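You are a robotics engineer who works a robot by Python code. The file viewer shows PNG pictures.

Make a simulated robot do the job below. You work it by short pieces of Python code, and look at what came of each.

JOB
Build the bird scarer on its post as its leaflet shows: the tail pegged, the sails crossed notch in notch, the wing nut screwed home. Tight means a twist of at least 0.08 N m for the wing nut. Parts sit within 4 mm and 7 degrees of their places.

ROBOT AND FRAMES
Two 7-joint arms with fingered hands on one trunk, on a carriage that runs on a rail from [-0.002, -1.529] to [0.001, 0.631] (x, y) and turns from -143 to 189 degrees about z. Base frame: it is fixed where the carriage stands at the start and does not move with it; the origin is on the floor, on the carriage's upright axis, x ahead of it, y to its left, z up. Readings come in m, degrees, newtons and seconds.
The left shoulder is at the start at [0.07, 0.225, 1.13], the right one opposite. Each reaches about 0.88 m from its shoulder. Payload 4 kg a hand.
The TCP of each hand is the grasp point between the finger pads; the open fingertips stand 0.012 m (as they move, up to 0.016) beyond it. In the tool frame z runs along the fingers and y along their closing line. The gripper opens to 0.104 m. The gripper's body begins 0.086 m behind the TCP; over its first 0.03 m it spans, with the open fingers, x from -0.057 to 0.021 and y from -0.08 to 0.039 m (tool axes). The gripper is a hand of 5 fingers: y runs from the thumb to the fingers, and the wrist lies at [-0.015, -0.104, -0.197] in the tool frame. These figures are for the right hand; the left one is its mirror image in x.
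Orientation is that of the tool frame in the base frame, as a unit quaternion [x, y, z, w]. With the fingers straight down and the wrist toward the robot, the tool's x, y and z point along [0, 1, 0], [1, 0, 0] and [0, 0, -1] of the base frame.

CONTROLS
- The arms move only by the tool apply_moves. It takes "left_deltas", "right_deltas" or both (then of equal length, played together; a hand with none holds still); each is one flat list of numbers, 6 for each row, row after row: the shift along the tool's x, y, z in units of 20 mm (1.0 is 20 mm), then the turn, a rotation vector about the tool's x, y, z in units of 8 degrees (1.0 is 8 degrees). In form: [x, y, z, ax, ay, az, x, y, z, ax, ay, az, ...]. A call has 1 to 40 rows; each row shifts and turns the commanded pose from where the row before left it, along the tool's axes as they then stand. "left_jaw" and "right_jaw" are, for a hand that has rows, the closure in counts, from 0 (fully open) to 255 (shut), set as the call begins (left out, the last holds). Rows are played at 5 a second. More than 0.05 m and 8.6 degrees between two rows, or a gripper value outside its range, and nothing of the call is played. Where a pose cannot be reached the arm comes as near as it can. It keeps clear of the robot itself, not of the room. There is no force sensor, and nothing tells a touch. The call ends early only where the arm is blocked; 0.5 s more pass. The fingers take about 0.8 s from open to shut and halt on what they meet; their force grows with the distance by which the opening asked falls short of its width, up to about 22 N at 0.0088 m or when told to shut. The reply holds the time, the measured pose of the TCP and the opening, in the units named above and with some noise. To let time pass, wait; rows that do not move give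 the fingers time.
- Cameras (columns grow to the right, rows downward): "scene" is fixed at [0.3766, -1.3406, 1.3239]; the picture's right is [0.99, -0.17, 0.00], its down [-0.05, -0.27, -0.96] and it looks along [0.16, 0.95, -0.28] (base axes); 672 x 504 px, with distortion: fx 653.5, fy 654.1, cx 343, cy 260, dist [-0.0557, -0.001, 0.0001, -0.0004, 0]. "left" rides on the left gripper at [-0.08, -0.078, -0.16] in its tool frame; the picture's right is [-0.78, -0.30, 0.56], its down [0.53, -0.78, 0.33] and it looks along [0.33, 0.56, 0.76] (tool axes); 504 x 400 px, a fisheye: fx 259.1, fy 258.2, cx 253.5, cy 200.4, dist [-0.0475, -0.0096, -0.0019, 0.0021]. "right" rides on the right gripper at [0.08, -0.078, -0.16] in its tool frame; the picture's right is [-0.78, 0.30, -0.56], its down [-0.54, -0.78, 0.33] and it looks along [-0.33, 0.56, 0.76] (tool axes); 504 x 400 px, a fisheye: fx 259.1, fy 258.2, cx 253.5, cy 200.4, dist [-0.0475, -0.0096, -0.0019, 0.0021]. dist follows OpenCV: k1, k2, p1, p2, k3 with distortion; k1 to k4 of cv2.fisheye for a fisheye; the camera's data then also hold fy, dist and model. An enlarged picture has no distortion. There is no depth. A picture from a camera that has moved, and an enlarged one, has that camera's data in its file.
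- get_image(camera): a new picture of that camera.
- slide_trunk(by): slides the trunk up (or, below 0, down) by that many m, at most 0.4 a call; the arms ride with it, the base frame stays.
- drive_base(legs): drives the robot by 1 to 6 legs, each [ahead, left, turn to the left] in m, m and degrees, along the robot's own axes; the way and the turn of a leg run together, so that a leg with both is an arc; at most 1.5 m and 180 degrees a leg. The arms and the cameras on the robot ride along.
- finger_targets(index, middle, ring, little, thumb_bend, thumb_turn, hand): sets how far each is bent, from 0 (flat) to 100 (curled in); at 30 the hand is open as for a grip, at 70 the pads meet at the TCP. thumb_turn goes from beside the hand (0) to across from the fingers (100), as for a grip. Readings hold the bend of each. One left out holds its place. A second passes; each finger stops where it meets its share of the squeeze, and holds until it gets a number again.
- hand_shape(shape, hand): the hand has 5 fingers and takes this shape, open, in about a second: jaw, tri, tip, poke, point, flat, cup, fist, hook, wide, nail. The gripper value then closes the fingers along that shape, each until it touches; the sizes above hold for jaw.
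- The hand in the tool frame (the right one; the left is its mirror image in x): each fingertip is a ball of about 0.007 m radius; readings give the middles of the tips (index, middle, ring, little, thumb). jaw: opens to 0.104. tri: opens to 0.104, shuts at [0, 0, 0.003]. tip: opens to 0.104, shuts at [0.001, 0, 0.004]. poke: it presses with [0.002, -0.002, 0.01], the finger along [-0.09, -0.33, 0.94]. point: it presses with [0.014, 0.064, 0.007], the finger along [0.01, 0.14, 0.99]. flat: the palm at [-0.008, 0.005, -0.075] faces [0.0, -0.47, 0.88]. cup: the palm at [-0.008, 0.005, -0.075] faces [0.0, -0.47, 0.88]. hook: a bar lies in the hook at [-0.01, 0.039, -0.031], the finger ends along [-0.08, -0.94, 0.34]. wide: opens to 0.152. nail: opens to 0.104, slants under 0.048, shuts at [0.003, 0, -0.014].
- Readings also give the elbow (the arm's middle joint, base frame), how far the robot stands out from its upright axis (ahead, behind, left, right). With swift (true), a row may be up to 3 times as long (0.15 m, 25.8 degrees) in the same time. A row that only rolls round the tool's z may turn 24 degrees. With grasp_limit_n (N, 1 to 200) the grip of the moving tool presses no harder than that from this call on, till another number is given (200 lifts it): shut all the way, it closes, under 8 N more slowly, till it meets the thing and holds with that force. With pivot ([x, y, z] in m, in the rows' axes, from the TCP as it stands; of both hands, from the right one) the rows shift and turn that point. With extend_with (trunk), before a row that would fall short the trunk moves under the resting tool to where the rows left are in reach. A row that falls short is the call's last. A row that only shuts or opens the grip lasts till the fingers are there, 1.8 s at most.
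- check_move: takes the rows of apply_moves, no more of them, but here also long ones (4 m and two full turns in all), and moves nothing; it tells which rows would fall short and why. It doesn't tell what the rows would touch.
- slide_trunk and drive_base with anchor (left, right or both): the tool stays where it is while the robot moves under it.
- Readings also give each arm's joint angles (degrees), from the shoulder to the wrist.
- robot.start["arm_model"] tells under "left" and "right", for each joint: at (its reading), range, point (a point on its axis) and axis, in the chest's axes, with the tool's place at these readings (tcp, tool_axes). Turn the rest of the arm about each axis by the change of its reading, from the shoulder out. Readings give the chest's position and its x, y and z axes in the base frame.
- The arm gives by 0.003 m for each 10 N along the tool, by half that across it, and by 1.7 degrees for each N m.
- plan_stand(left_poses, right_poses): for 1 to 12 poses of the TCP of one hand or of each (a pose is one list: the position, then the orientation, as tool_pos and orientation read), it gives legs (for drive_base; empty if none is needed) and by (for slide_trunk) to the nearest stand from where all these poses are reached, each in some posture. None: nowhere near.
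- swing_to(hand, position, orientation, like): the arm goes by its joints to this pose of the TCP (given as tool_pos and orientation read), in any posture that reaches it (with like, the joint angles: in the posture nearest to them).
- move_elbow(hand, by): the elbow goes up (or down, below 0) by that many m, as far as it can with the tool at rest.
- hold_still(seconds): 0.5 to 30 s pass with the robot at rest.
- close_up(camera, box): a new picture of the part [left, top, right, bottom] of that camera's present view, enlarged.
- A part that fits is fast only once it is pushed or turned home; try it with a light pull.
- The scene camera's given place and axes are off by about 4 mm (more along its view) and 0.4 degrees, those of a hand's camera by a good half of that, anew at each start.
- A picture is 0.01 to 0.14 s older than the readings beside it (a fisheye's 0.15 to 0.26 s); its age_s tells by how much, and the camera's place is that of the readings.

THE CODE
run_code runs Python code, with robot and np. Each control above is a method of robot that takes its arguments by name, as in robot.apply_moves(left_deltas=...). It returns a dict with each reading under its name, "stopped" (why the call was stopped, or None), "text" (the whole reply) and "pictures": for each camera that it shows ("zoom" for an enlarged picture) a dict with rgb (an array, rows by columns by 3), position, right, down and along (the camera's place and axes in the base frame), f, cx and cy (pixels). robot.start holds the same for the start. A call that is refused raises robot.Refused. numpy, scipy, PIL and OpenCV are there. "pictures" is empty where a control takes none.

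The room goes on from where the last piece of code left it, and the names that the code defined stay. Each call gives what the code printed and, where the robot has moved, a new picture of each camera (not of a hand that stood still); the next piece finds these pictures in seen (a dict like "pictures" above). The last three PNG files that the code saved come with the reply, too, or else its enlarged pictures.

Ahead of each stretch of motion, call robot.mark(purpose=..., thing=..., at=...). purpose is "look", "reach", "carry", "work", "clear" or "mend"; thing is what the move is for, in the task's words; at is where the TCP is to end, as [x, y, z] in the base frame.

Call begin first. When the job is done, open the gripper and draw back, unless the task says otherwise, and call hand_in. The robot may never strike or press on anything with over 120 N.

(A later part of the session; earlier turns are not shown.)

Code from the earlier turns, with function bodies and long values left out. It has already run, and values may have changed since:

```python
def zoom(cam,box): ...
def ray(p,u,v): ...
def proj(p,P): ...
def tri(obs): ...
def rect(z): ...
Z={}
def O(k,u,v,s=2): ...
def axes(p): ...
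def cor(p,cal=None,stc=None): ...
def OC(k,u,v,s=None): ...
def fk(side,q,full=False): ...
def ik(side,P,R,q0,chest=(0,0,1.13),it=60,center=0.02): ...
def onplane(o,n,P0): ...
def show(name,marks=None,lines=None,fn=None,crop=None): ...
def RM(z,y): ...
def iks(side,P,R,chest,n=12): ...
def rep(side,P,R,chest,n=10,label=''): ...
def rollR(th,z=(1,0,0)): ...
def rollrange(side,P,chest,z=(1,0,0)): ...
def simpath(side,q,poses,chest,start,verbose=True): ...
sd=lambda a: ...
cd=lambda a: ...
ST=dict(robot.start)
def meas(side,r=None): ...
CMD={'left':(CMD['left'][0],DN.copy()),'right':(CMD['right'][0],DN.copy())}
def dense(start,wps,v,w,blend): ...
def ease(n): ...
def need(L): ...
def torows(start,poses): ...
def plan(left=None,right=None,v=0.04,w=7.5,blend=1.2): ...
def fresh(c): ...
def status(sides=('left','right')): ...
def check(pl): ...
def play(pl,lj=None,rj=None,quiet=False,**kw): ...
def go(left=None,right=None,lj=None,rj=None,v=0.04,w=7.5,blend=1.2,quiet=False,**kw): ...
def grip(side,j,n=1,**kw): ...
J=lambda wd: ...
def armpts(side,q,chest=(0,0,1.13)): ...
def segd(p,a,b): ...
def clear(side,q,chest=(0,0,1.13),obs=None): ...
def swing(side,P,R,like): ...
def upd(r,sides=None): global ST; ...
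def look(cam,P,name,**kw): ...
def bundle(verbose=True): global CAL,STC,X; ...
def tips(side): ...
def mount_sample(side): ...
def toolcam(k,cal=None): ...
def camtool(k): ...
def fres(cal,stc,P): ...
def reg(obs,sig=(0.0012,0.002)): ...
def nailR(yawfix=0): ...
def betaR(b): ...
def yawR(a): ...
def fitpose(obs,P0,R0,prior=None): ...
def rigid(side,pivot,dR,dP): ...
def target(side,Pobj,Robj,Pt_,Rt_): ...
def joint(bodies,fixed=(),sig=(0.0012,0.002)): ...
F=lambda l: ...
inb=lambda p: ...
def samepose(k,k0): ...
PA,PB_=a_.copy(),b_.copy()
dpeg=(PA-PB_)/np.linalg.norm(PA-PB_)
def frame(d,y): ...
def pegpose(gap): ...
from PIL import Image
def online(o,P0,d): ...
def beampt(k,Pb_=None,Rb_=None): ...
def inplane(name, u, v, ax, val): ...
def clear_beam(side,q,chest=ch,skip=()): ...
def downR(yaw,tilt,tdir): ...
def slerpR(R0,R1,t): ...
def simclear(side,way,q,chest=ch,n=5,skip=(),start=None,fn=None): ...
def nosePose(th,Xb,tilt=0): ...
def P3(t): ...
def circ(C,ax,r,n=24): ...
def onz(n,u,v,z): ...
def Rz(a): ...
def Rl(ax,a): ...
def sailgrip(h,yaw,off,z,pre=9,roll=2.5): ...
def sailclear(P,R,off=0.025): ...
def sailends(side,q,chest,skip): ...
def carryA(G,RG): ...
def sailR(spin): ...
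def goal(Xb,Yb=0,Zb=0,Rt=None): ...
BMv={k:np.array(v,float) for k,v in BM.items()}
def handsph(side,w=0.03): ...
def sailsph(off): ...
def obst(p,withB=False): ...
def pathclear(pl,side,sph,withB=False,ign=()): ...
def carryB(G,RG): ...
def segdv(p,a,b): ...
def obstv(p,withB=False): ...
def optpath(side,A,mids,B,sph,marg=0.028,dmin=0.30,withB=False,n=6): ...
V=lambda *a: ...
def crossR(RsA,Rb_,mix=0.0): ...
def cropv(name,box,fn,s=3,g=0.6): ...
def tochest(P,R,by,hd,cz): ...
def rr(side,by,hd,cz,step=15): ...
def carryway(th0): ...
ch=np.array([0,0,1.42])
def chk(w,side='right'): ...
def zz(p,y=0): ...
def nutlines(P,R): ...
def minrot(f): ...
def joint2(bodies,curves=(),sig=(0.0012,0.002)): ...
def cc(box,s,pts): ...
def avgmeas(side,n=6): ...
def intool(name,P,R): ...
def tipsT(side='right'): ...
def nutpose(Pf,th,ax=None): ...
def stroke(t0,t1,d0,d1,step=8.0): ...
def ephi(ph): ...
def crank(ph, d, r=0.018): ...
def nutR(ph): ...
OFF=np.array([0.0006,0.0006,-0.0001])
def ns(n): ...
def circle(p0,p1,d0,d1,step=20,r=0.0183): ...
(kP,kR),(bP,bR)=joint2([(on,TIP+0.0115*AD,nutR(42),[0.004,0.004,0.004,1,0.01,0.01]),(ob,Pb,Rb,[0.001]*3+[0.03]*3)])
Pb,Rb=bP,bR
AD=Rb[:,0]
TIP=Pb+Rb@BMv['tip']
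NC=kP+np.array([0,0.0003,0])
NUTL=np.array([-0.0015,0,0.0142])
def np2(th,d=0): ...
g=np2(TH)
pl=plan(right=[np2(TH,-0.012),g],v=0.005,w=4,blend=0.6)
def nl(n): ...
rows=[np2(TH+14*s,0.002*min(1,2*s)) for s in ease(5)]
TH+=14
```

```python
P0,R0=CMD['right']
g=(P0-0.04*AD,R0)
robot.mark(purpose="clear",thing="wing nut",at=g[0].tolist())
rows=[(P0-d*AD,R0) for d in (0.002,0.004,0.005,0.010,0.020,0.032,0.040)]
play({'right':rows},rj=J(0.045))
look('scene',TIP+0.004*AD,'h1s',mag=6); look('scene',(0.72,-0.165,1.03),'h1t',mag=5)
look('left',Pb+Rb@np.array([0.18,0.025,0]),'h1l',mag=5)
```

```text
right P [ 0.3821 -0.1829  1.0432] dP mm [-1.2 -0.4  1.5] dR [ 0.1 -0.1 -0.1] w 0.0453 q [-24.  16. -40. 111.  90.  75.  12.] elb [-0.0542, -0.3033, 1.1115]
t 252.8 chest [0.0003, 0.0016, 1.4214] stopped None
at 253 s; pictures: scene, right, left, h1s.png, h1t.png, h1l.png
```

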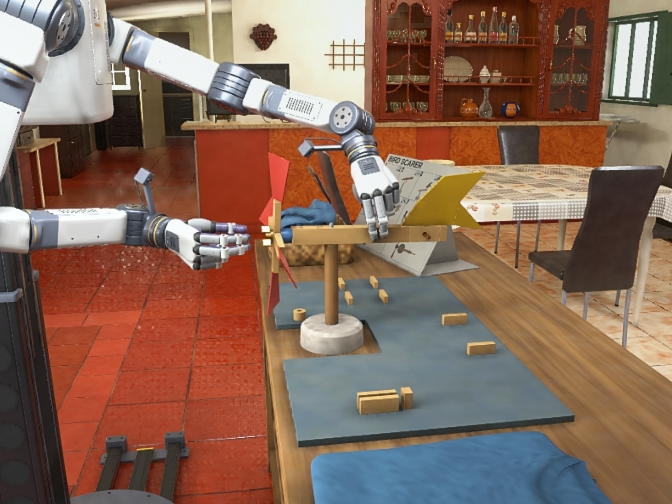

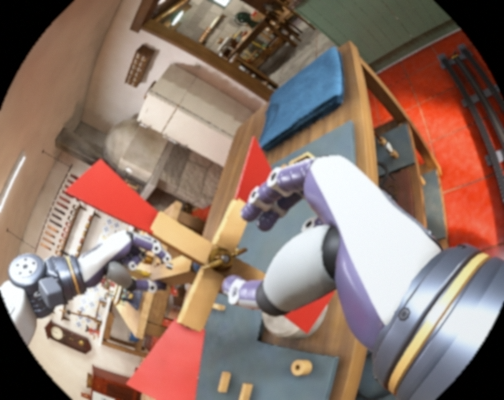

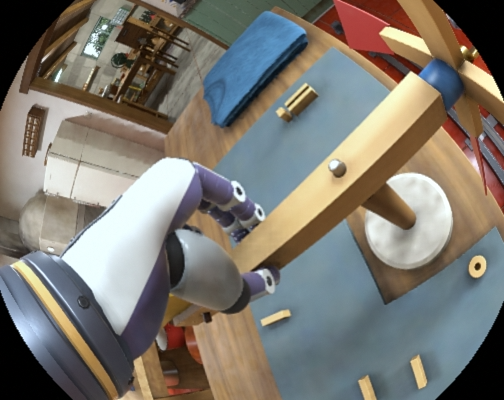

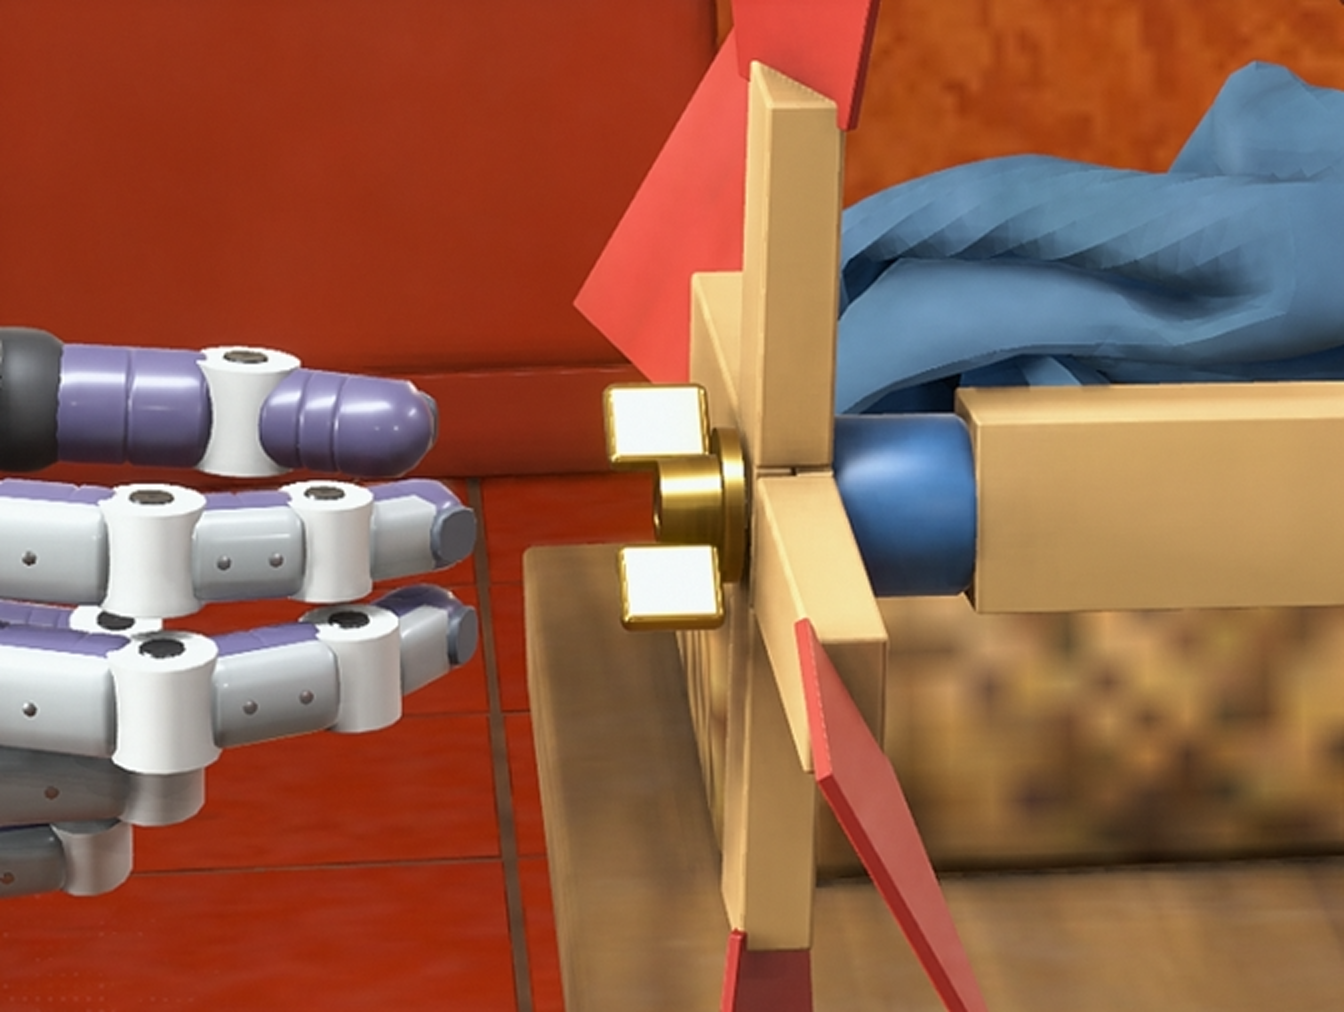

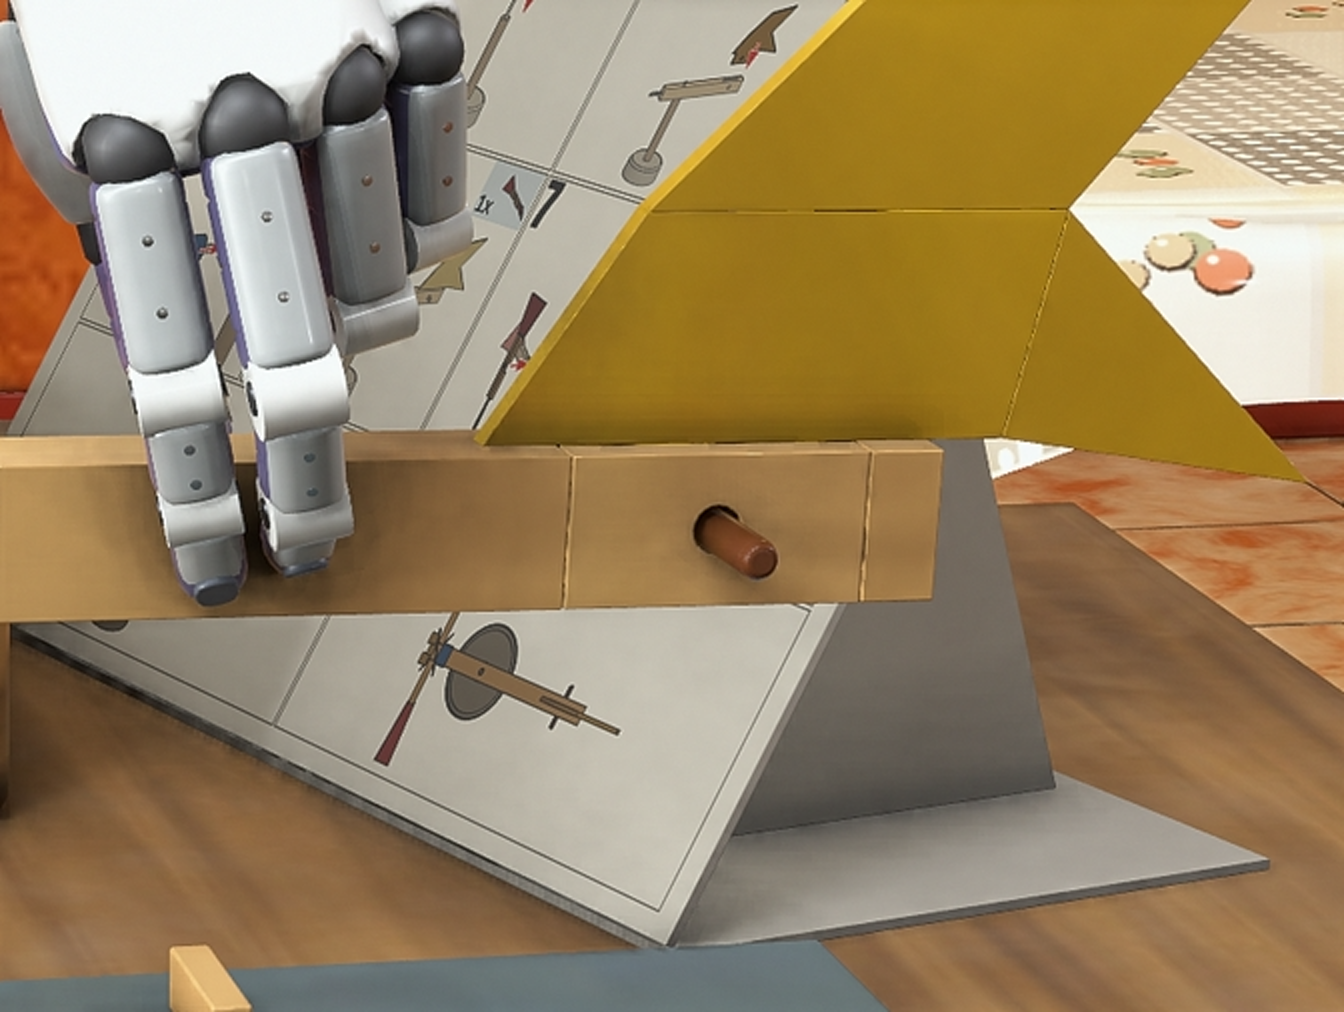

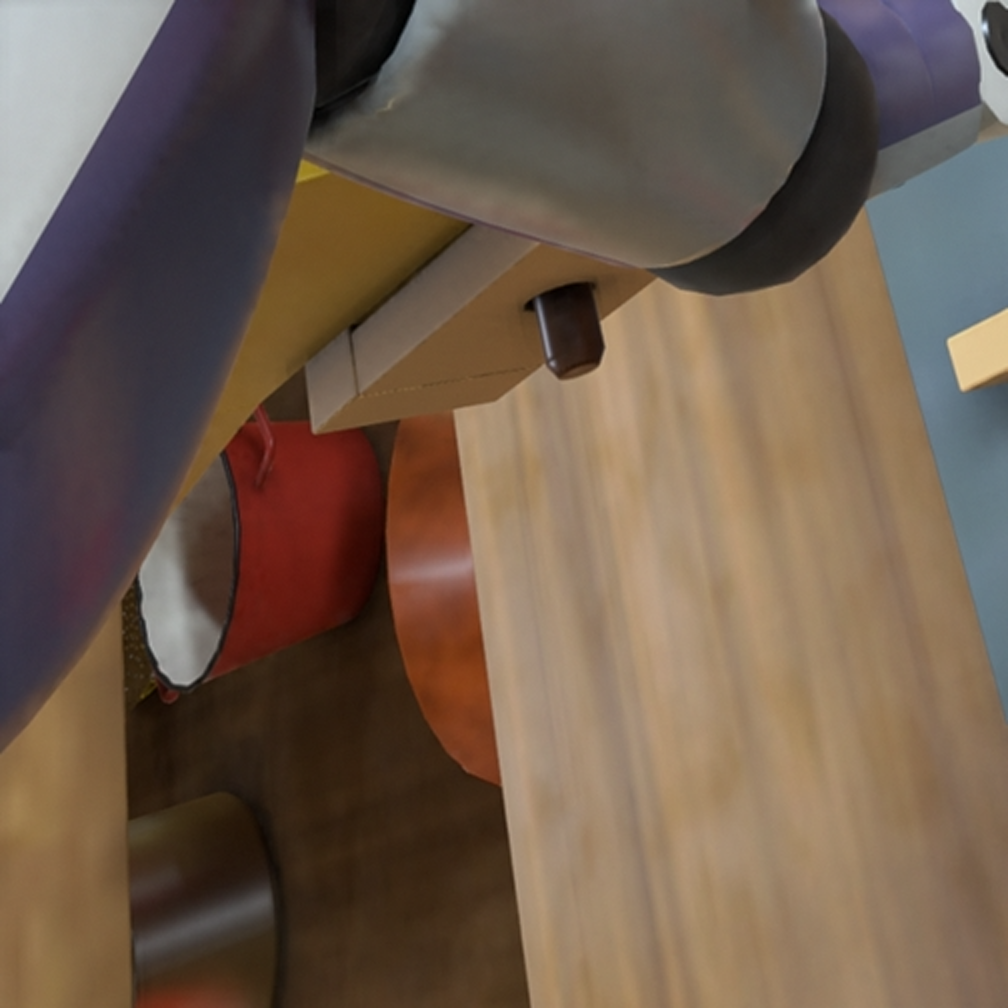

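```python
look('left',Pb+Rb@np.array([-0.06,0,0]),'h1n',mag=2.5,sv=False)
ob=[('h1t',572,457,BMv['s0t']),('h1t',564,608,BMv['s0b']),('h1t',872,452,BMv['s1t']),('h1t',862,601,BMv['s1b']),('h1t',943,450,BMv['ent']),('h1t',933,599,BMv['enb']),('h1t',717,529,BMv['side']),
    ('h1s',980,421,BMv['nnt']),('h1s',980,612,BMv['nnb']),('h1s',957,389,BMv['nft']),
    ('h1l',313,433,BMv['eft']),('h1l',497,401,BMv['efb']),('h1l',360,396,(0.21,0.012,0.015)),('h1l',535,369,(0.21,0.012,-0.015)),('h1l',561,296,BMv['sidef'])]
((bP,bR),)=joint2([(ob,Pb,Rb,[0.001]*3+[0.03]*3)])
Pb,Rb=bP,bR; AD=Rb[:,0]; TIP=Pb+Rb@BMv['tip']
def pegl(ys): return [circ(Pb+Rb@np.array([0.18,y,-0.0007]),Rb[:,1],0.003,25) for y in ys]
show('h1l',lines=pegl([0.012,0.021,0.024,0.027]),crop=(480,240,660,420),fn='a.png')
show('h1t',lines=pegl([-0.012,-0.030,-0.036]),crop=(660,470,840,620),fn='b.png')
for f in ('a.png','b.png'):
    im=Image.open(f); im.resize((im.width*5,im.height*5),Image.LANCZOS).save(f)
print(PA,dpeg if not callable(dpeg) else '',[k for k in Z if k[0]=='p'][:60])
```

```text
res 0 h1l (535, 369) [ 9.7 -4.5]
pose [ 0.5464 -0.1693  1.0348] [0.29 1.99 3.63]
   left121 [-0.1  0.9 -1.4] [-0.03 -0.   -0.07]
[-0.0403 -0.0042 -0.0058] [-0.9825 -0.0413  0.1819] ['pl1', 'pr1', 'ps1', 'pl2', 'pr2', 'pl3', 'pr3', 'pl4', 'pr4']
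at 253 s; pictures: a.png, b.png
```

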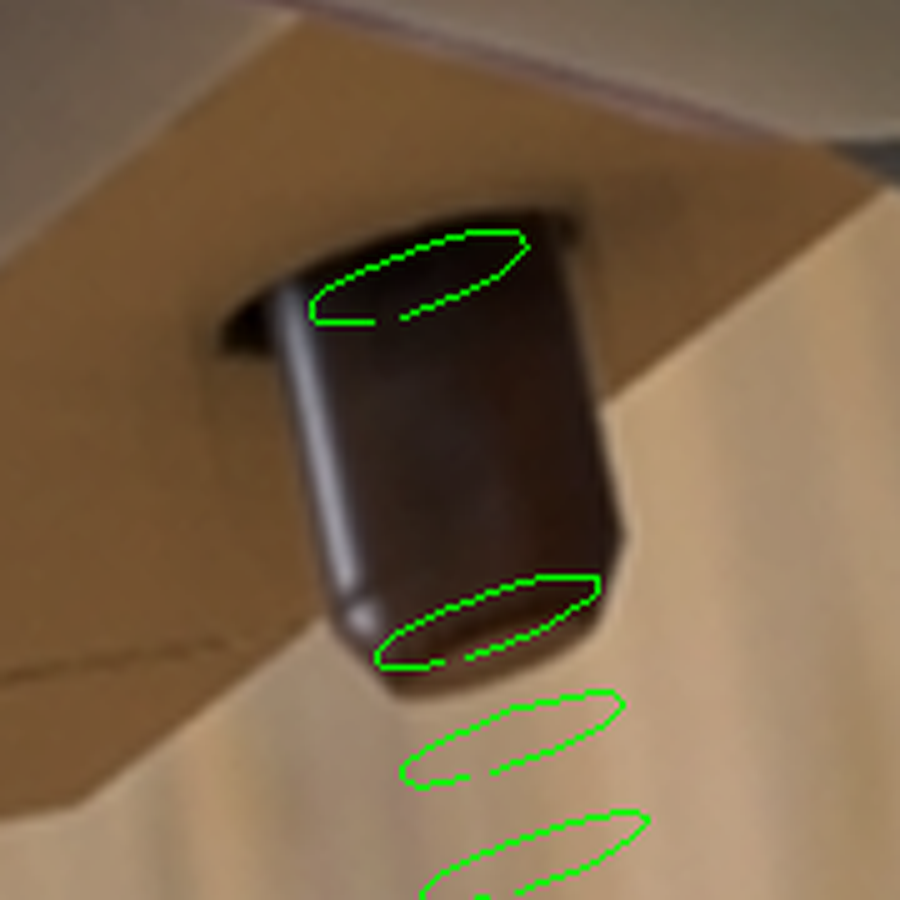

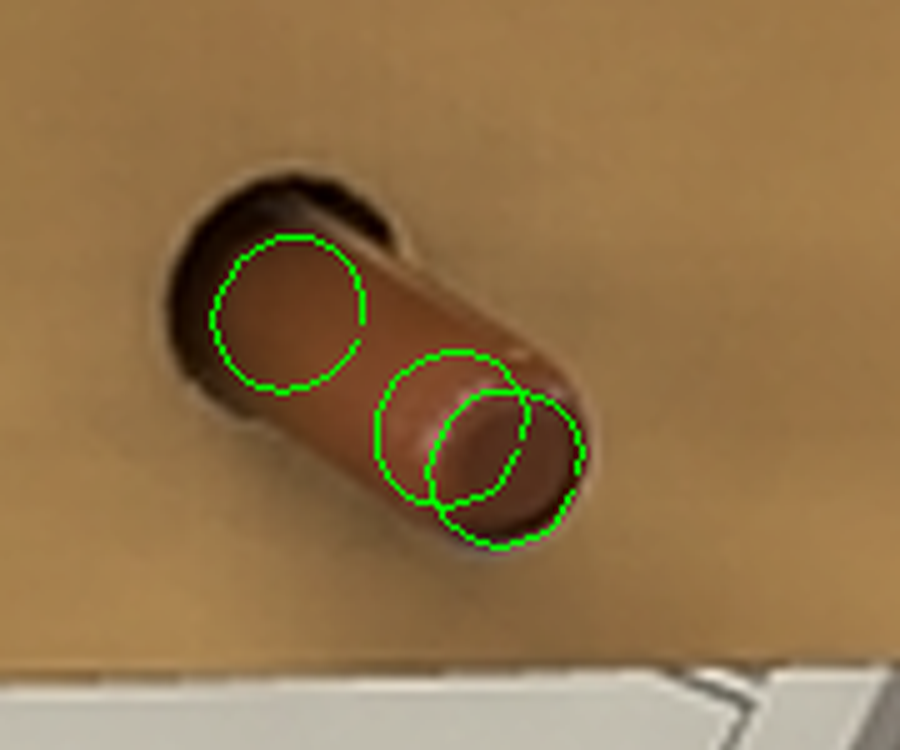

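```python
HUB=Pb+Rb@np.array([-0.103,0,0]); NOSE=Pb+Rb@np.array([-0.075,0,0])
Yb=Rb[:,1]; E=Pb+Rb@np.array([0.18,-0.037,-0.0007]); print(E)
PL,RL=CMD['left']; LS=[(PL+RL@l,r) for l,r in handsph('left',0.024)]
ql=np.array(ST['left_joint angles']); ptsL=fk('left',ql,True)[2]+ch
def dleft(p): return min(min(np.linalg.norm(p-c)-r for c,r in LS),segd(p,ptsL[3],ptsL[5])-0.05)
def dfin(p):
    l=Rb.T@(p-Pb); return np.linalg.norm([max(0,0.135+max(0,l[2]-0.015)*0.7-l[0],l[0]-0.30),max(0,abs(l[1])-0.003),max(0,l[2]-0.14,-l[2])])
IDX=np.array([0.009,0.015,0.004])
def pegR(yaw,pitch,roll):
    z=np.array([cd(pitch)*cd(yaw),cd(pitch)*sd(yaw),-sd(pitch)]); return rollR(roll,z)
sph=handsph('right',0.016)
for yaw,pitch,roll in [(70,35,90),(60,35,90),(50,35,90),(60,25,90),(60,35,70),(60,35,110),(45,25,80),(70,45,70),(40,35,70)]:
    R=pegR(yaw,pitch,roll); P=E-0.0*Yb-R@IDX
    q,e,a_,pts=ik('right',P,R,[30,40,-70,50,90,60,-10],ch)
    fa=min(min(v for k,v in obst(pts[3]+(pts[5]-pts[3])*t,True).items() if k!='trunk') for t in np.linspace(0,1,10))-0.05
    hs=[(P+R@l,r) for l,r in sph]
    print((yaw,pitch,roll),np.round(q).astype(int),round(e,4),'forearm',round(fa,3),'left',round(min(dleft(c)-r for c,r in hs),3),'fin',round(min(dfin(c)-r for c,r in hs),3),'beam',round(min(-(Rb.T@(c-Pb))[1]-0.012-r for c,r in hs[:14]),3),'push in tool',(R.T@Yb).round(2),'wrist',pts[5].round(2))
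```

```text
[ 0.7282 -0.1948  1.0276]
(70, 35, 90) [ 57  41 -87  66 142   0  -1] 0.0 forearm 0.046 left 0.014 fin 0.019 beam 0.009 push in tool [ 0.53 -0.4   0.75] wrist [ 0.55 -0.32  1.12]
(60, 35, 90) [  67   41 -107   73  152   19    7] 0.0001 forearm 0.044 left 0.002 fin 0.014 beam 0.004 push in tool [ 0.48 -0.55  0.68] wrist [ 0.54 -0.29  1.12]
(50, 35, 90) [  66   39 -105   77  162   32   -3] 0.0054 forearm 0.039 left -0.009 fin 0.01 beam -0.001 push in tool [ 0.42 -0.69  0.59] wrist [ 0.52 -0.25  1.12]
(60, 25, 90) [ 43  39 -69  68 131   8   6] 0.0 forearm 0.002 left 0.004 fin 0.014 beam 0.003 push in tool [ 0.36 -0.55  0.75] wrist [ 0.53 -0.3   1.09]
(60, 35, 70) [ 30  31 -38  65  98 -10  -4] 0.0001 forearm -0.007 left 0.011 fin 0.025 beam 0.011 push in tool [ 0.64 -0.36  0.68] wrist [ 0.54 -0.32  1.09]
(60, 35, 110) [  91   27 -145   76  162   22   42] 0.0268 forearm 0.045 left -0.002 fin 0.007 beam -0.002 push in tool [ 0.26 -0.69  0.68] wrist [ 0.55 -0.26  1.17]
(45, 25, 80) [ 35  35 -61  72 133  24  -8] 0.0 forearm -0.015 left -0.013 fin 0.012 beam -0.001 push in tool [ 0.41 -0.69  0.6 ] wrist [ 0.51 -0.26  1.07]
(70, 45, 70) [ 44  37 -58  61 110 -15  -9] 0.0 forearm 0.043 left 0.022 fin 0.025 beam 0.016 push in tool [ 0.75 -0.15  0.64] wrist [ 0.57 -0.34  1.13]
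(40, 35, 70) [ 37  35 -63  75 146  30 -31] 0.0001 forearm 0.004 left -0.018 fin 0.013 beam 0.002 push in tool [ 0.6  -0.64  0.48] wrist [ 0.51 -0.24  1.09]
at 253 s; pictures: none, as the robot has not moved
```

```python
out=[]
for yaw in (70,80,90,100):
  for pitch in (30,40,50):
    for roll in (40,55,70,85):
        R=pegR(yaw,pitch,roll); P=E-R@IDX
        q,e,a_,pts=ik('right',P,R,[44,37,-58,61,110,-15,-9],ch)
        if e>0.002 or a_>1: continue
        fa=min(min(v for k,v in obst(pts[3]+(pts[5]-pts[3])*t,True).items() if k!='trunk') for t in np.linspace(0,1,10))-0.05
        hs=[(P+R@l,r) for l,r in sph]
        dl=min(dleft(c)-r for c,r in hs); df=min(dfin(c)-r for c,r in hs)
        out.append((round(min(fa,dl),3),(yaw,pitch,roll),np.round(q).astype(int).tolist(),round(fa,3),round(dl,3),round(df,3),(R.T@Yb).round(2).tolist()))
for o in sorted(out,reverse=True)[:16]: print(o)
```

```text
(np.float64(0.054), (80, 50, 40), [57, 15, -2, 10, 90, -66, -82], np.float64(0.074), np.float64(0.054), np.float64(0.025), [0.66, 0.42, 0.62])
(np.float64(0.043), (80, 50, 55), [45, 25, -31, 40, 109, -47, -51], np.float64(0.054), np.float64(0.043), np.float64(0.025), [0.75, 0.24, 0.62])
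(np.float64(0.042), (90, 40, 70), [52, 19, -27, 20, 112, -58, -51], np.float64(0.059), np.float64(0.042), np.float64(0.025), [0.63, 0.16, 0.76])
(np.float64(0.04), (100, 40, 85), [58, 15, -14, 10, 90, -64, -41], np.float64(0.081), np.float64(0.04), np.float64(0.025), [0.63, 0.17, 0.76])
(np.float64(0.04), (90, 50, 70), [49, 25, -38, 38, 107, -49, -38], np.float64(0.071), np.float64(0.04), np.float64(0.025), [0.74, 0.2, 0.64])
(np.float64(0.04), (70, 50, 40), [41, 23, -26, 42, 111, -46, -63], np.float64(0.04), np.float64(0.044), np.float64(0.025), [0.76, 0.28, 0.58])
(np.float64(0.038), (100, 50, 85), [54, 25, -47, 34, 107, -51, -27], np.float64(0.093), np.float64(0.038), np.float64(0.025), [0.75, 0.18, 0.63])
(np.float64(0.036), (80, 40, 55), [47, 19, -20, 25, 114, -56, -63], np.float64(0.036), np.float64(0.046), np.float64(0.025), [0.65, 0.17, 0.74])
(np.float64(0.035), (90, 30, 85), [47, 22, -29, 28, 115, -53, -31], np.float64(0.044), np.float64(0.035), np.float64(0.025), [0.51, -0.02, 0.86])
(np.float64(0.035), (80, 40, 70), [40, 26, -31, 45, 112, -40, -35], np.float64(0.035), np.float64(0.035), np.float64(0.025), [0.67, -0.01, 0.74])
(np.float64(0.033), (90, 40, 85), [46, 27, -41, 42, 110, -44, -20], np.float64(0.062), np.float64(0.033), np.float64(0.025), [0.65, -0.01, 0.76])
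(np.float64(0.032), (80, 50, 70), [44, 32, -47, 53, 106, -32, -21], np.float64(0.062), np.float64(0.032), np.float64(0.025), [0.78, 0.03, 0.62])
(np.float64(0.031), (90, 50, 85), [51, 33, -57, 51, 106, -36, -8], np.float64(0.086), np.float64(0.031), np.float64(0.025), [0.77, 0.0, 0.64])
(np.float64(0.031), (70, 50, 55), [39, 30, -38, 55, 107, -30, -35], np.float64(0.041), np.float64(0.031), np.float64(0.025), [0.81, 0.08, 0.58])
(np.float64(0.026), (80, 40, 85), [44, 34, -51, 56, 108, -26, -2], np.float64(0.053), np.float64(0.026), np.float64(0.025), [0.65, -0.18, 0.74])
(np.float64(0.024), (80, 30, 85), [38, 27, -34, 48, 115, -35, -17], np.float64(0.024), np.float64(0.028), np.float64(0.025), [0.51, -0.19, 0.84])
at 253 s; pictures: none, as the robot has not moved
```

```python
RP=pegR(88,45,76)
def pegpush(gap): return (E-(gap+0.007)*Yb-RP@IDX-OFF,RP)
def fullclear(pl,sph,q):
    for P,R in pl['right']:
        q,e,a_,pts=ik('right',P,R,q,ch)
        fa=min(min(v for k,v in obst(pts[3]+(pts[5]-pts[3])*t,True).items() if k!='trunk') for t in np.linspace(0,1,10))-0.05
        hs=[(P+R@l,r) for l,r in sph]
        ho=min((v-r,k) for c,r in hs for k,v in obst(c,True).items() if k!='trunk')
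        print(np.round(P,3),np.round(q).astype(int),round(e,3),'fore',round(fa,3),'hand',round(ho[0],3),ho[1],'left',round(min(dleft(c)-r for c,r in hs),3),'wr',round(np.linalg.norm(pts[5]-[0.07,-0.225,1.42]),3))
w=[(np.array([0.385,-0.28,1.09]),pegR(10,6,97)),(np.array([0.45,-0.37,1.135]),pegR(30,20,92)),(np.array([0.60,-0.35,1.12]),pegR(62,36,83)),(pegpush(0.05)[0]+[-0.005,0,0.012],pegR(85,44,77)),pegpush(0.007)]
pl=plan(right=w,v=0.035,w=7.5); print(len(pl['right']))
fullclear(pl,handsph('right',0.03),np.array(ST['right_joint angles'])); check(pl)
```

```text
20
[ 0.384 -0.199  1.05 ] [-26  18 -37 114  92  72  11] 0.0 fore 0.195 hand 0.029 axle left 0.166 wr 0.394
[ 0.384 -0.229  1.065] [-29  23 -33 120  97  69   8] 0.0 fore 0.199 hand 0.038 A left 0.173 wr 0.367
[ 0.386 -0.259  1.08 ] [-31  29 -29 125 103  66   6] 0.0 fore 0.202 hand 0.036 A left 0.183 wr 0.343
[ 0.394 -0.287  1.093] [-33  37 -24 128 111  64   4] 0.0 fore 0.207 hand 0.031 A left 0.195 wr 0.324
[ 0.409 -0.313  1.107] [-34  47 -19 131 121  61   3] 0.0 fore 0.205 hand 0.029 A left 0.194 wr 0.311
[ 0.427 -0.338  1.119] [-36  61 -15 132 130  58   6] 0.0 fore 0.197 hand 0.042 A left 0.192 wr 0.308
[ 0.447 -0.357  1.128] [-36  77 -14 130 135  56  13] 0.0 fore 0.186 hand 0.053 A left 0.189 wr 0.317
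[ 0.47  -0.365  1.132] [-28  86 -21 126 137  50  18] 0.0 fore 0.177 hand 0.057 A left 0.18 wr 0.335
[ 0.497 -0.364  1.13 ] [-17  85 -26 121 138  39  13] 0.0 fore 0.163 hand 0.059 A left 0.164 wr 0.359
[ 0.523 -0.36   1.128] [ -4  82 -33 116 140  28   6] 0.0 fore 0.151 hand 0.064 A left 0.148 wr 0.386
[ 0.55  -0.357  1.125] [ 14  80 -47 109 143  18   0] 0.0 fore 0.143 hand 0.072 A left 0.134 wr 0.415
[ 0.577 -0.352  1.122] [ 46  79 -78 102 134  11   9] 0.0 fore 0.139 hand 0.085 A left 0.122 wr 0.446
[ 0.602 -0.344  1.113] [ 46  74 -74  95 118   1  19] 0.0 fore 0.134 hand 0.097 A left 0.111 wr 0.477
[ 0.626 -0.33   1.1  ] [ 30  63 -47  87 107 -14  16] 0.0 fore 0.125 hand 0.108 A left 0.094 wr 0.508
[ 0.649 -0.313  1.083] [ 29  53 -38  78 106 -25   5] 0.0 fore 0.116 hand 0.111 A left 0.077 wr 0.538
[ 0.672 -0.295  1.065] [ 32  44 -32  68 104 -35  -6] 0.0 fore 0.105 hand 0.103 beam left 0.065 wr 0.57
[ 0.693 -0.277  1.048] [ 37  36 -28  56 102 -43 -16] 0.0 fore 0.089 hand 0.085 beam left 0.061 wr 0.601
[ 0.709 -0.254  1.034] [ 41  29 -26  46  99 -48 -24] 0.0 fore 0.073 hand 0.059 beam left 0.055 wr 0.623
[ 0.715 -0.233  1.025] [ 43  25 -23  41  96 -51 -28] 0.0 fore 0.063 hand 0.036 beam left 0.046 wr 0.633
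[ 0.716 -0.221  1.022] [ 44  23 -21  40  94 -52 -29] 0.0 fore 0.056 hand 0.023 beam left 0.039 wr 0.634
every row is in reach
right fingertips at the last pose, as now bent (base frame): [[0.741, -0.209, 1.029], [0.746, -0.22, 1.018], [0.712, -0.278, 1.042], [0.713, -0.291, 1.039], [0.686, -0.223, 1.014]]
at 253 s; pictures: scene
```

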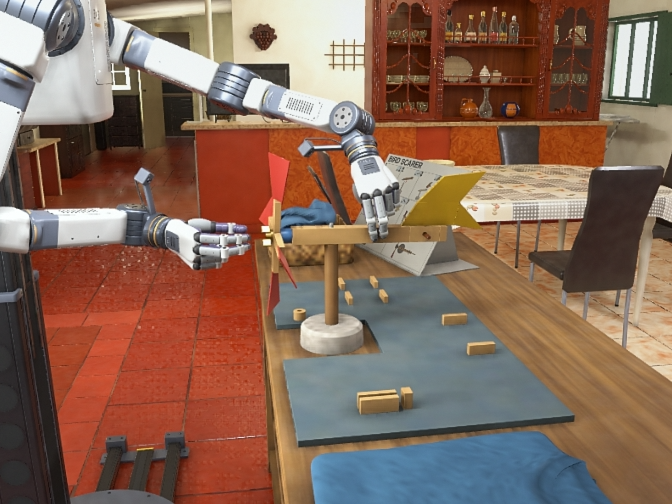

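```python
a1=inplane('h1s',885,641,1,-0.070); a2=inplane('h1s',694,274,1,0.070)
print(a1,a2,'sail A spin deg',np.degrees(np.arctan2(a2[2]-a1[2],0.14)))
look('right',HUB,'h1r',mag=2)
```

```text
[-0.0974 -0.07   -0.0034] [-0.1091  0.07    0.0207] sail A spin deg 9.743734863161762
at 253 s; pictures: h1r.png
```

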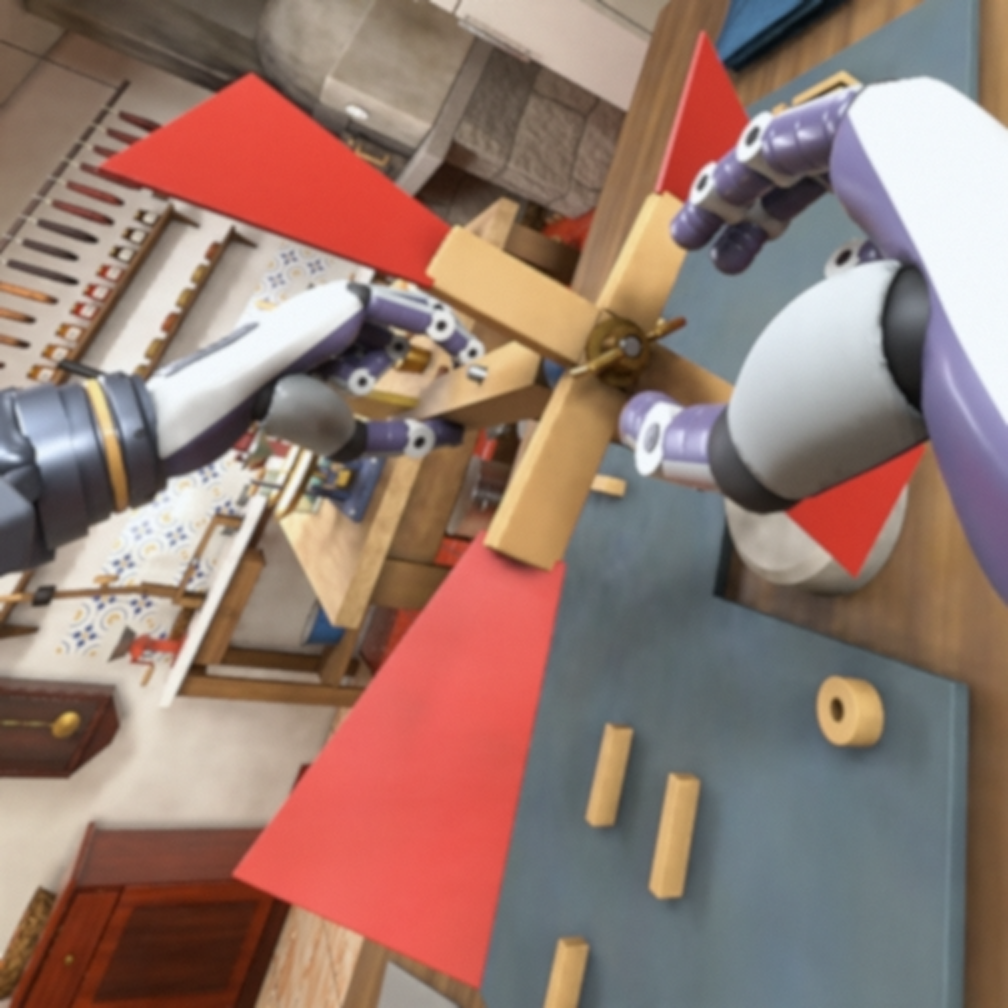

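```python
for uv in [(499,554),(552,570),(428,272),(456,227),(668,194)]:
    p=inplane('h1r',*uv,0,-0.109); print(uv,p)
robot.mark(purpose="mend",thing="peg",at=pegpush(0.007)[0].tolist())
play({'right':pl['right'][:16]},rj=J(0.016))
look('right',E,'q1',mag=3); look('scene',(0.55,-0.3,1.08),'q1s',mag=2.2)
```

```text
(499, 554) [-0.109   0.0663  0.0207]
(552, 570) [-0.109   0.0677  0.0029]
(428, 272) [-0.109  -0.0061  0.0705]
(456, 227) [-0.109  -0.0238  0.0679]
(668, 194) [-0.109  -0.0727 -0.0056]
right P [ 0.6719 -0.2955  1.0622] dP mm [ 0.1 -0.2 -3.1] dR [-0.1 -0.1  0.3] w 0.0158 q [ 48.  53. -67.  67. 142. -22. -24.] elb [0.239, -0.4875, 1.2828]
t 256.6 chest [0.0011, 0.0004, 1.4212] stopped None
at 257 s; pictures: scene, right, q1.png, q1s.png
```

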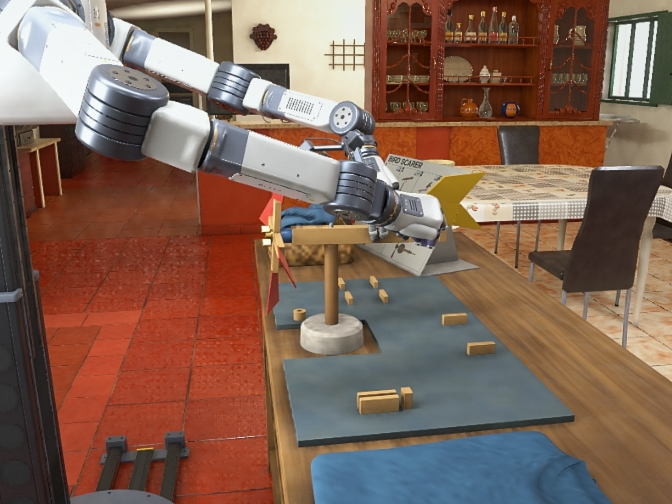

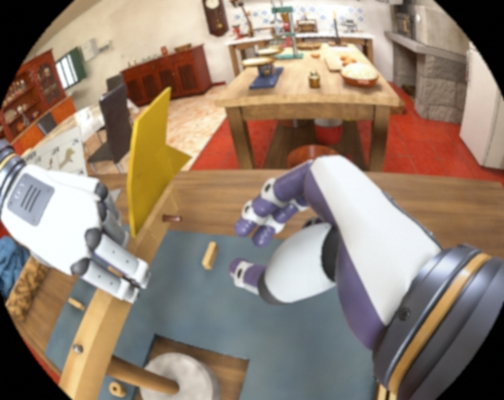

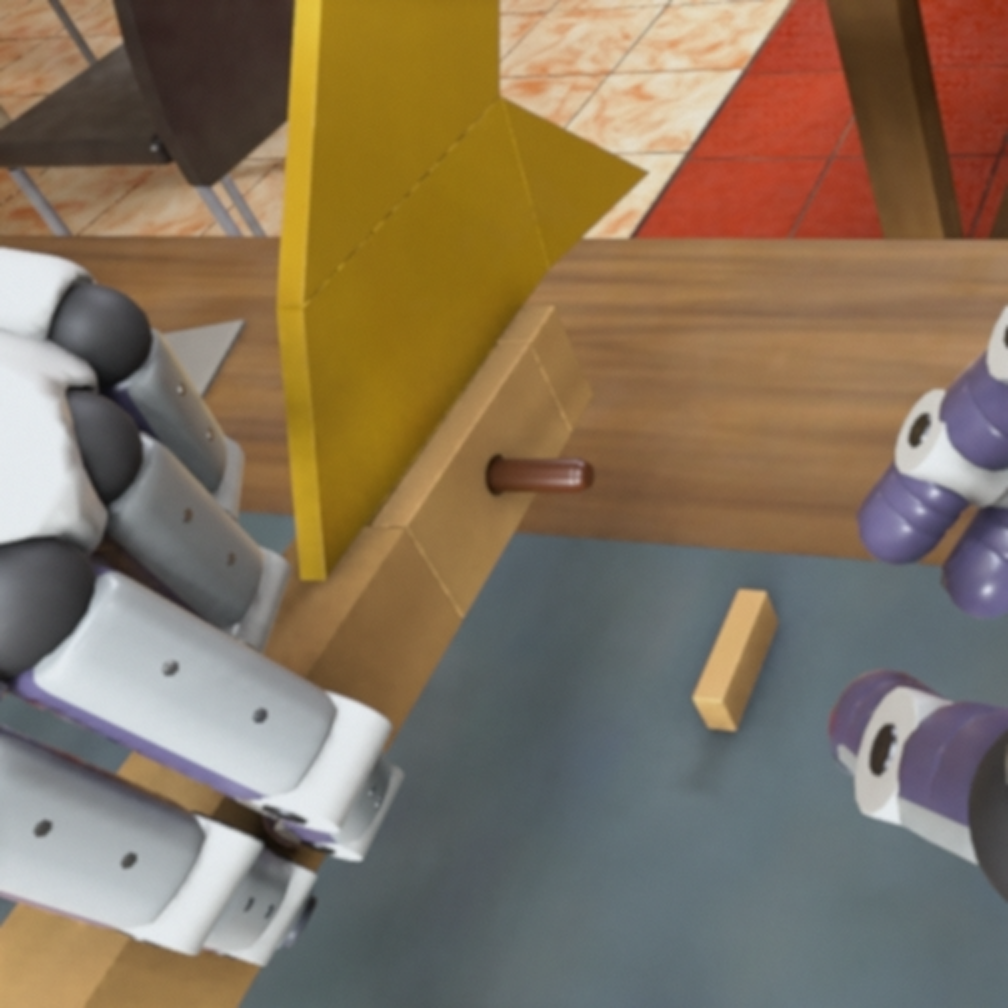

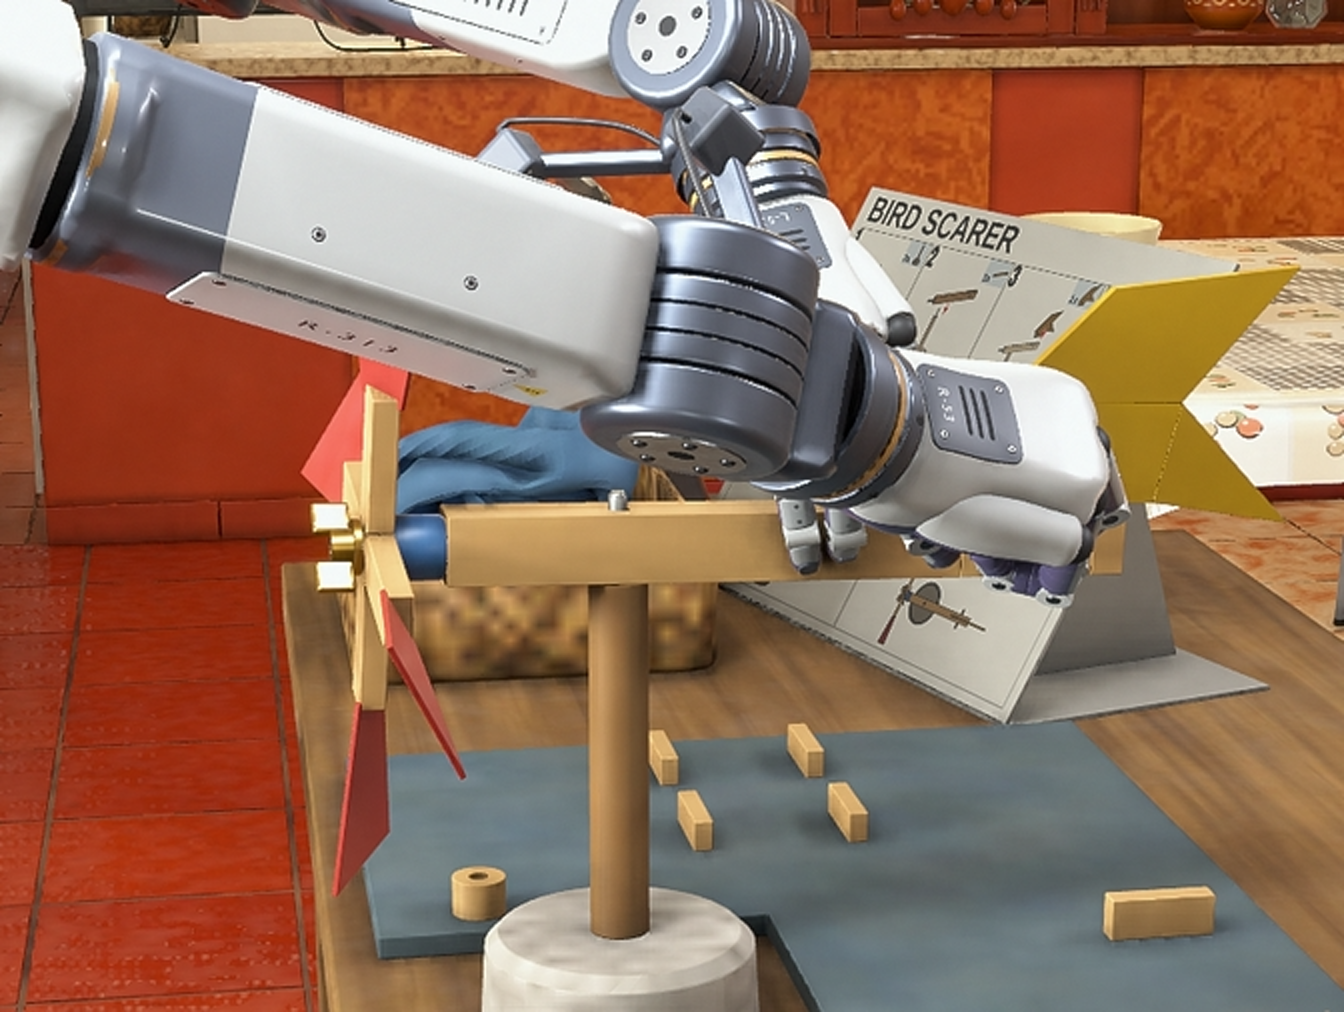

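```python
ob2=ob[:10]+[('q1',408,528,BMv['s0t']),('q1',462,616,BMv['s0b']),('q1',533,341,BMv['s1t']),('q1',571,428,BMv['s1b']),('q1',553,307,BMv['ent']),('q1',592,396,BMv['enb']),('q1',496,474,BMv['side'])]
((bP,bR),)=joint2([(ob2,Pb,Rb,[0.001]*3+[0.01]*3)])
show('q1',lines=[circ(bP+bR@np.array([0.18,y,-0.0007]),bR[:,1],0.003,25) for y in (-0.012,-0.030,-0.034,-0.038)],crop=(460,420,640,530),fn='b.png')
im=Image.open('b.png'); im.resize((im.width*6,im.height*6),Image.LANCZOS).save('b.png')
print(tipsT())
```

```text
res 0 q1 (533, 341) [-5.2  1.9]
   res 0 q1 (571, 428) [-0.2  4.7]
pose [ 0.5465 -0.1687  1.0347] [0.49 1.99 3.6 ]
   right123 [-0.3  0.1 -0.5] [-0.01 -0.01 -0.05]
[[ 0.0091  0.0158  0.0031]
 [-0.0096  0.015   0.0042]
 [-0.0251 -0.0068 -0.0567]
 [-0.0367 -0.0081 -0.0623]
 [-0.0002 -0.0158  0.0025]]
at 257 s; pictures: b.png
```

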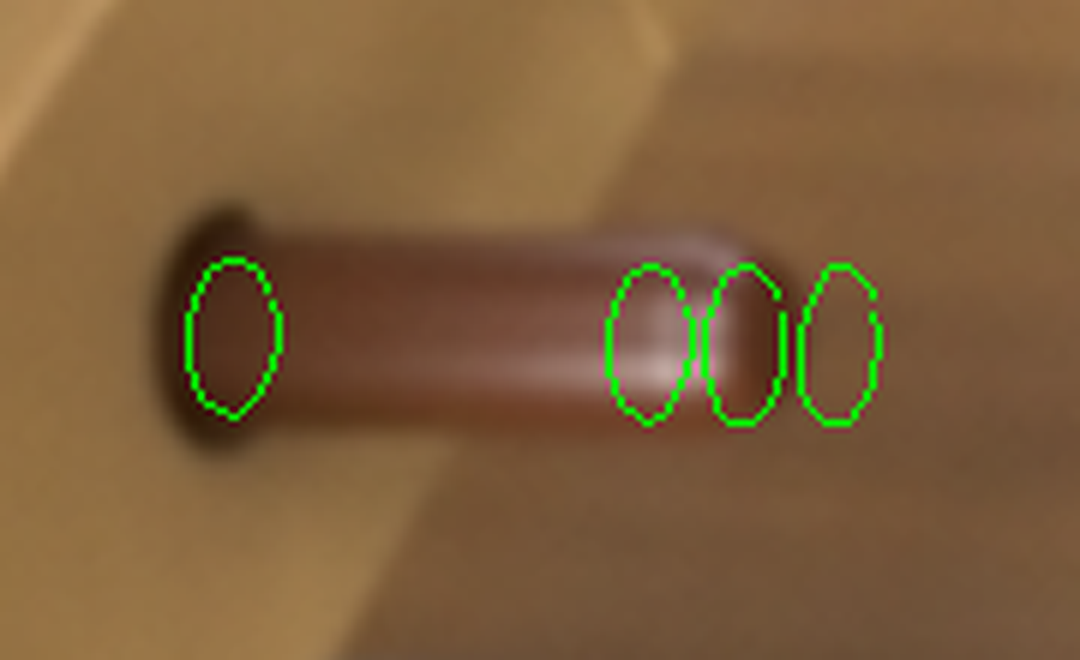

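```python
Pb,Rb=bP,bR; Yb=Rb[:,1]; E=Pb+Rb@np.array([0.18,-0.0352,-0.0007]); IDX=np.array([0.009,0.0157,0.0035]); OFF=np.array([0.0003,0,-0.0008])
robot.mark(purpose="mend",thing="peg",at=pegpush(0.005)[0].tolist())
pl=plan(right=[(pegpush(0.035)[0]+[-0.004,0,0.008],pegR(85,44,77)),pegpush(0.005)],v=0.025,w=7.5,blend=0.8); print(len(pl['right'])); check(pl); play(pl)
print(tips('right')[0],'want',E-0.012*Yb)
look('right',E,'q2',mag=4); look('scene',E,'q2s',mag=5)
```

```text
6
every row is in reach
right fingertips at the last pose, as now bent (base frame): [[0.727, -0.205, 1.027], [0.731, -0.217, 1.015], [0.711, -0.274, 1.043], [0.713, -0.286, 1.038], [0.698, -0.216, 1.017]]
right P [ 0.7121 -0.2151  1.021 ] dP mm [-3.1  0.3 -0.7] dR [0.1 0.2 0.1] w 0.0158 q [ 53.  33. -64.  42. 137. -38. -37.] elb [0.3109, -0.3944, 1.2481]
t 258.7 chest [0.0011, -0.0, 1.4212] stopped None
[ 0.7256 -0.2044  1.0277] want [ 0.729  -0.2045  1.0273]
at 259 s; pictures: scene, right, q2.png, q2s.png
```

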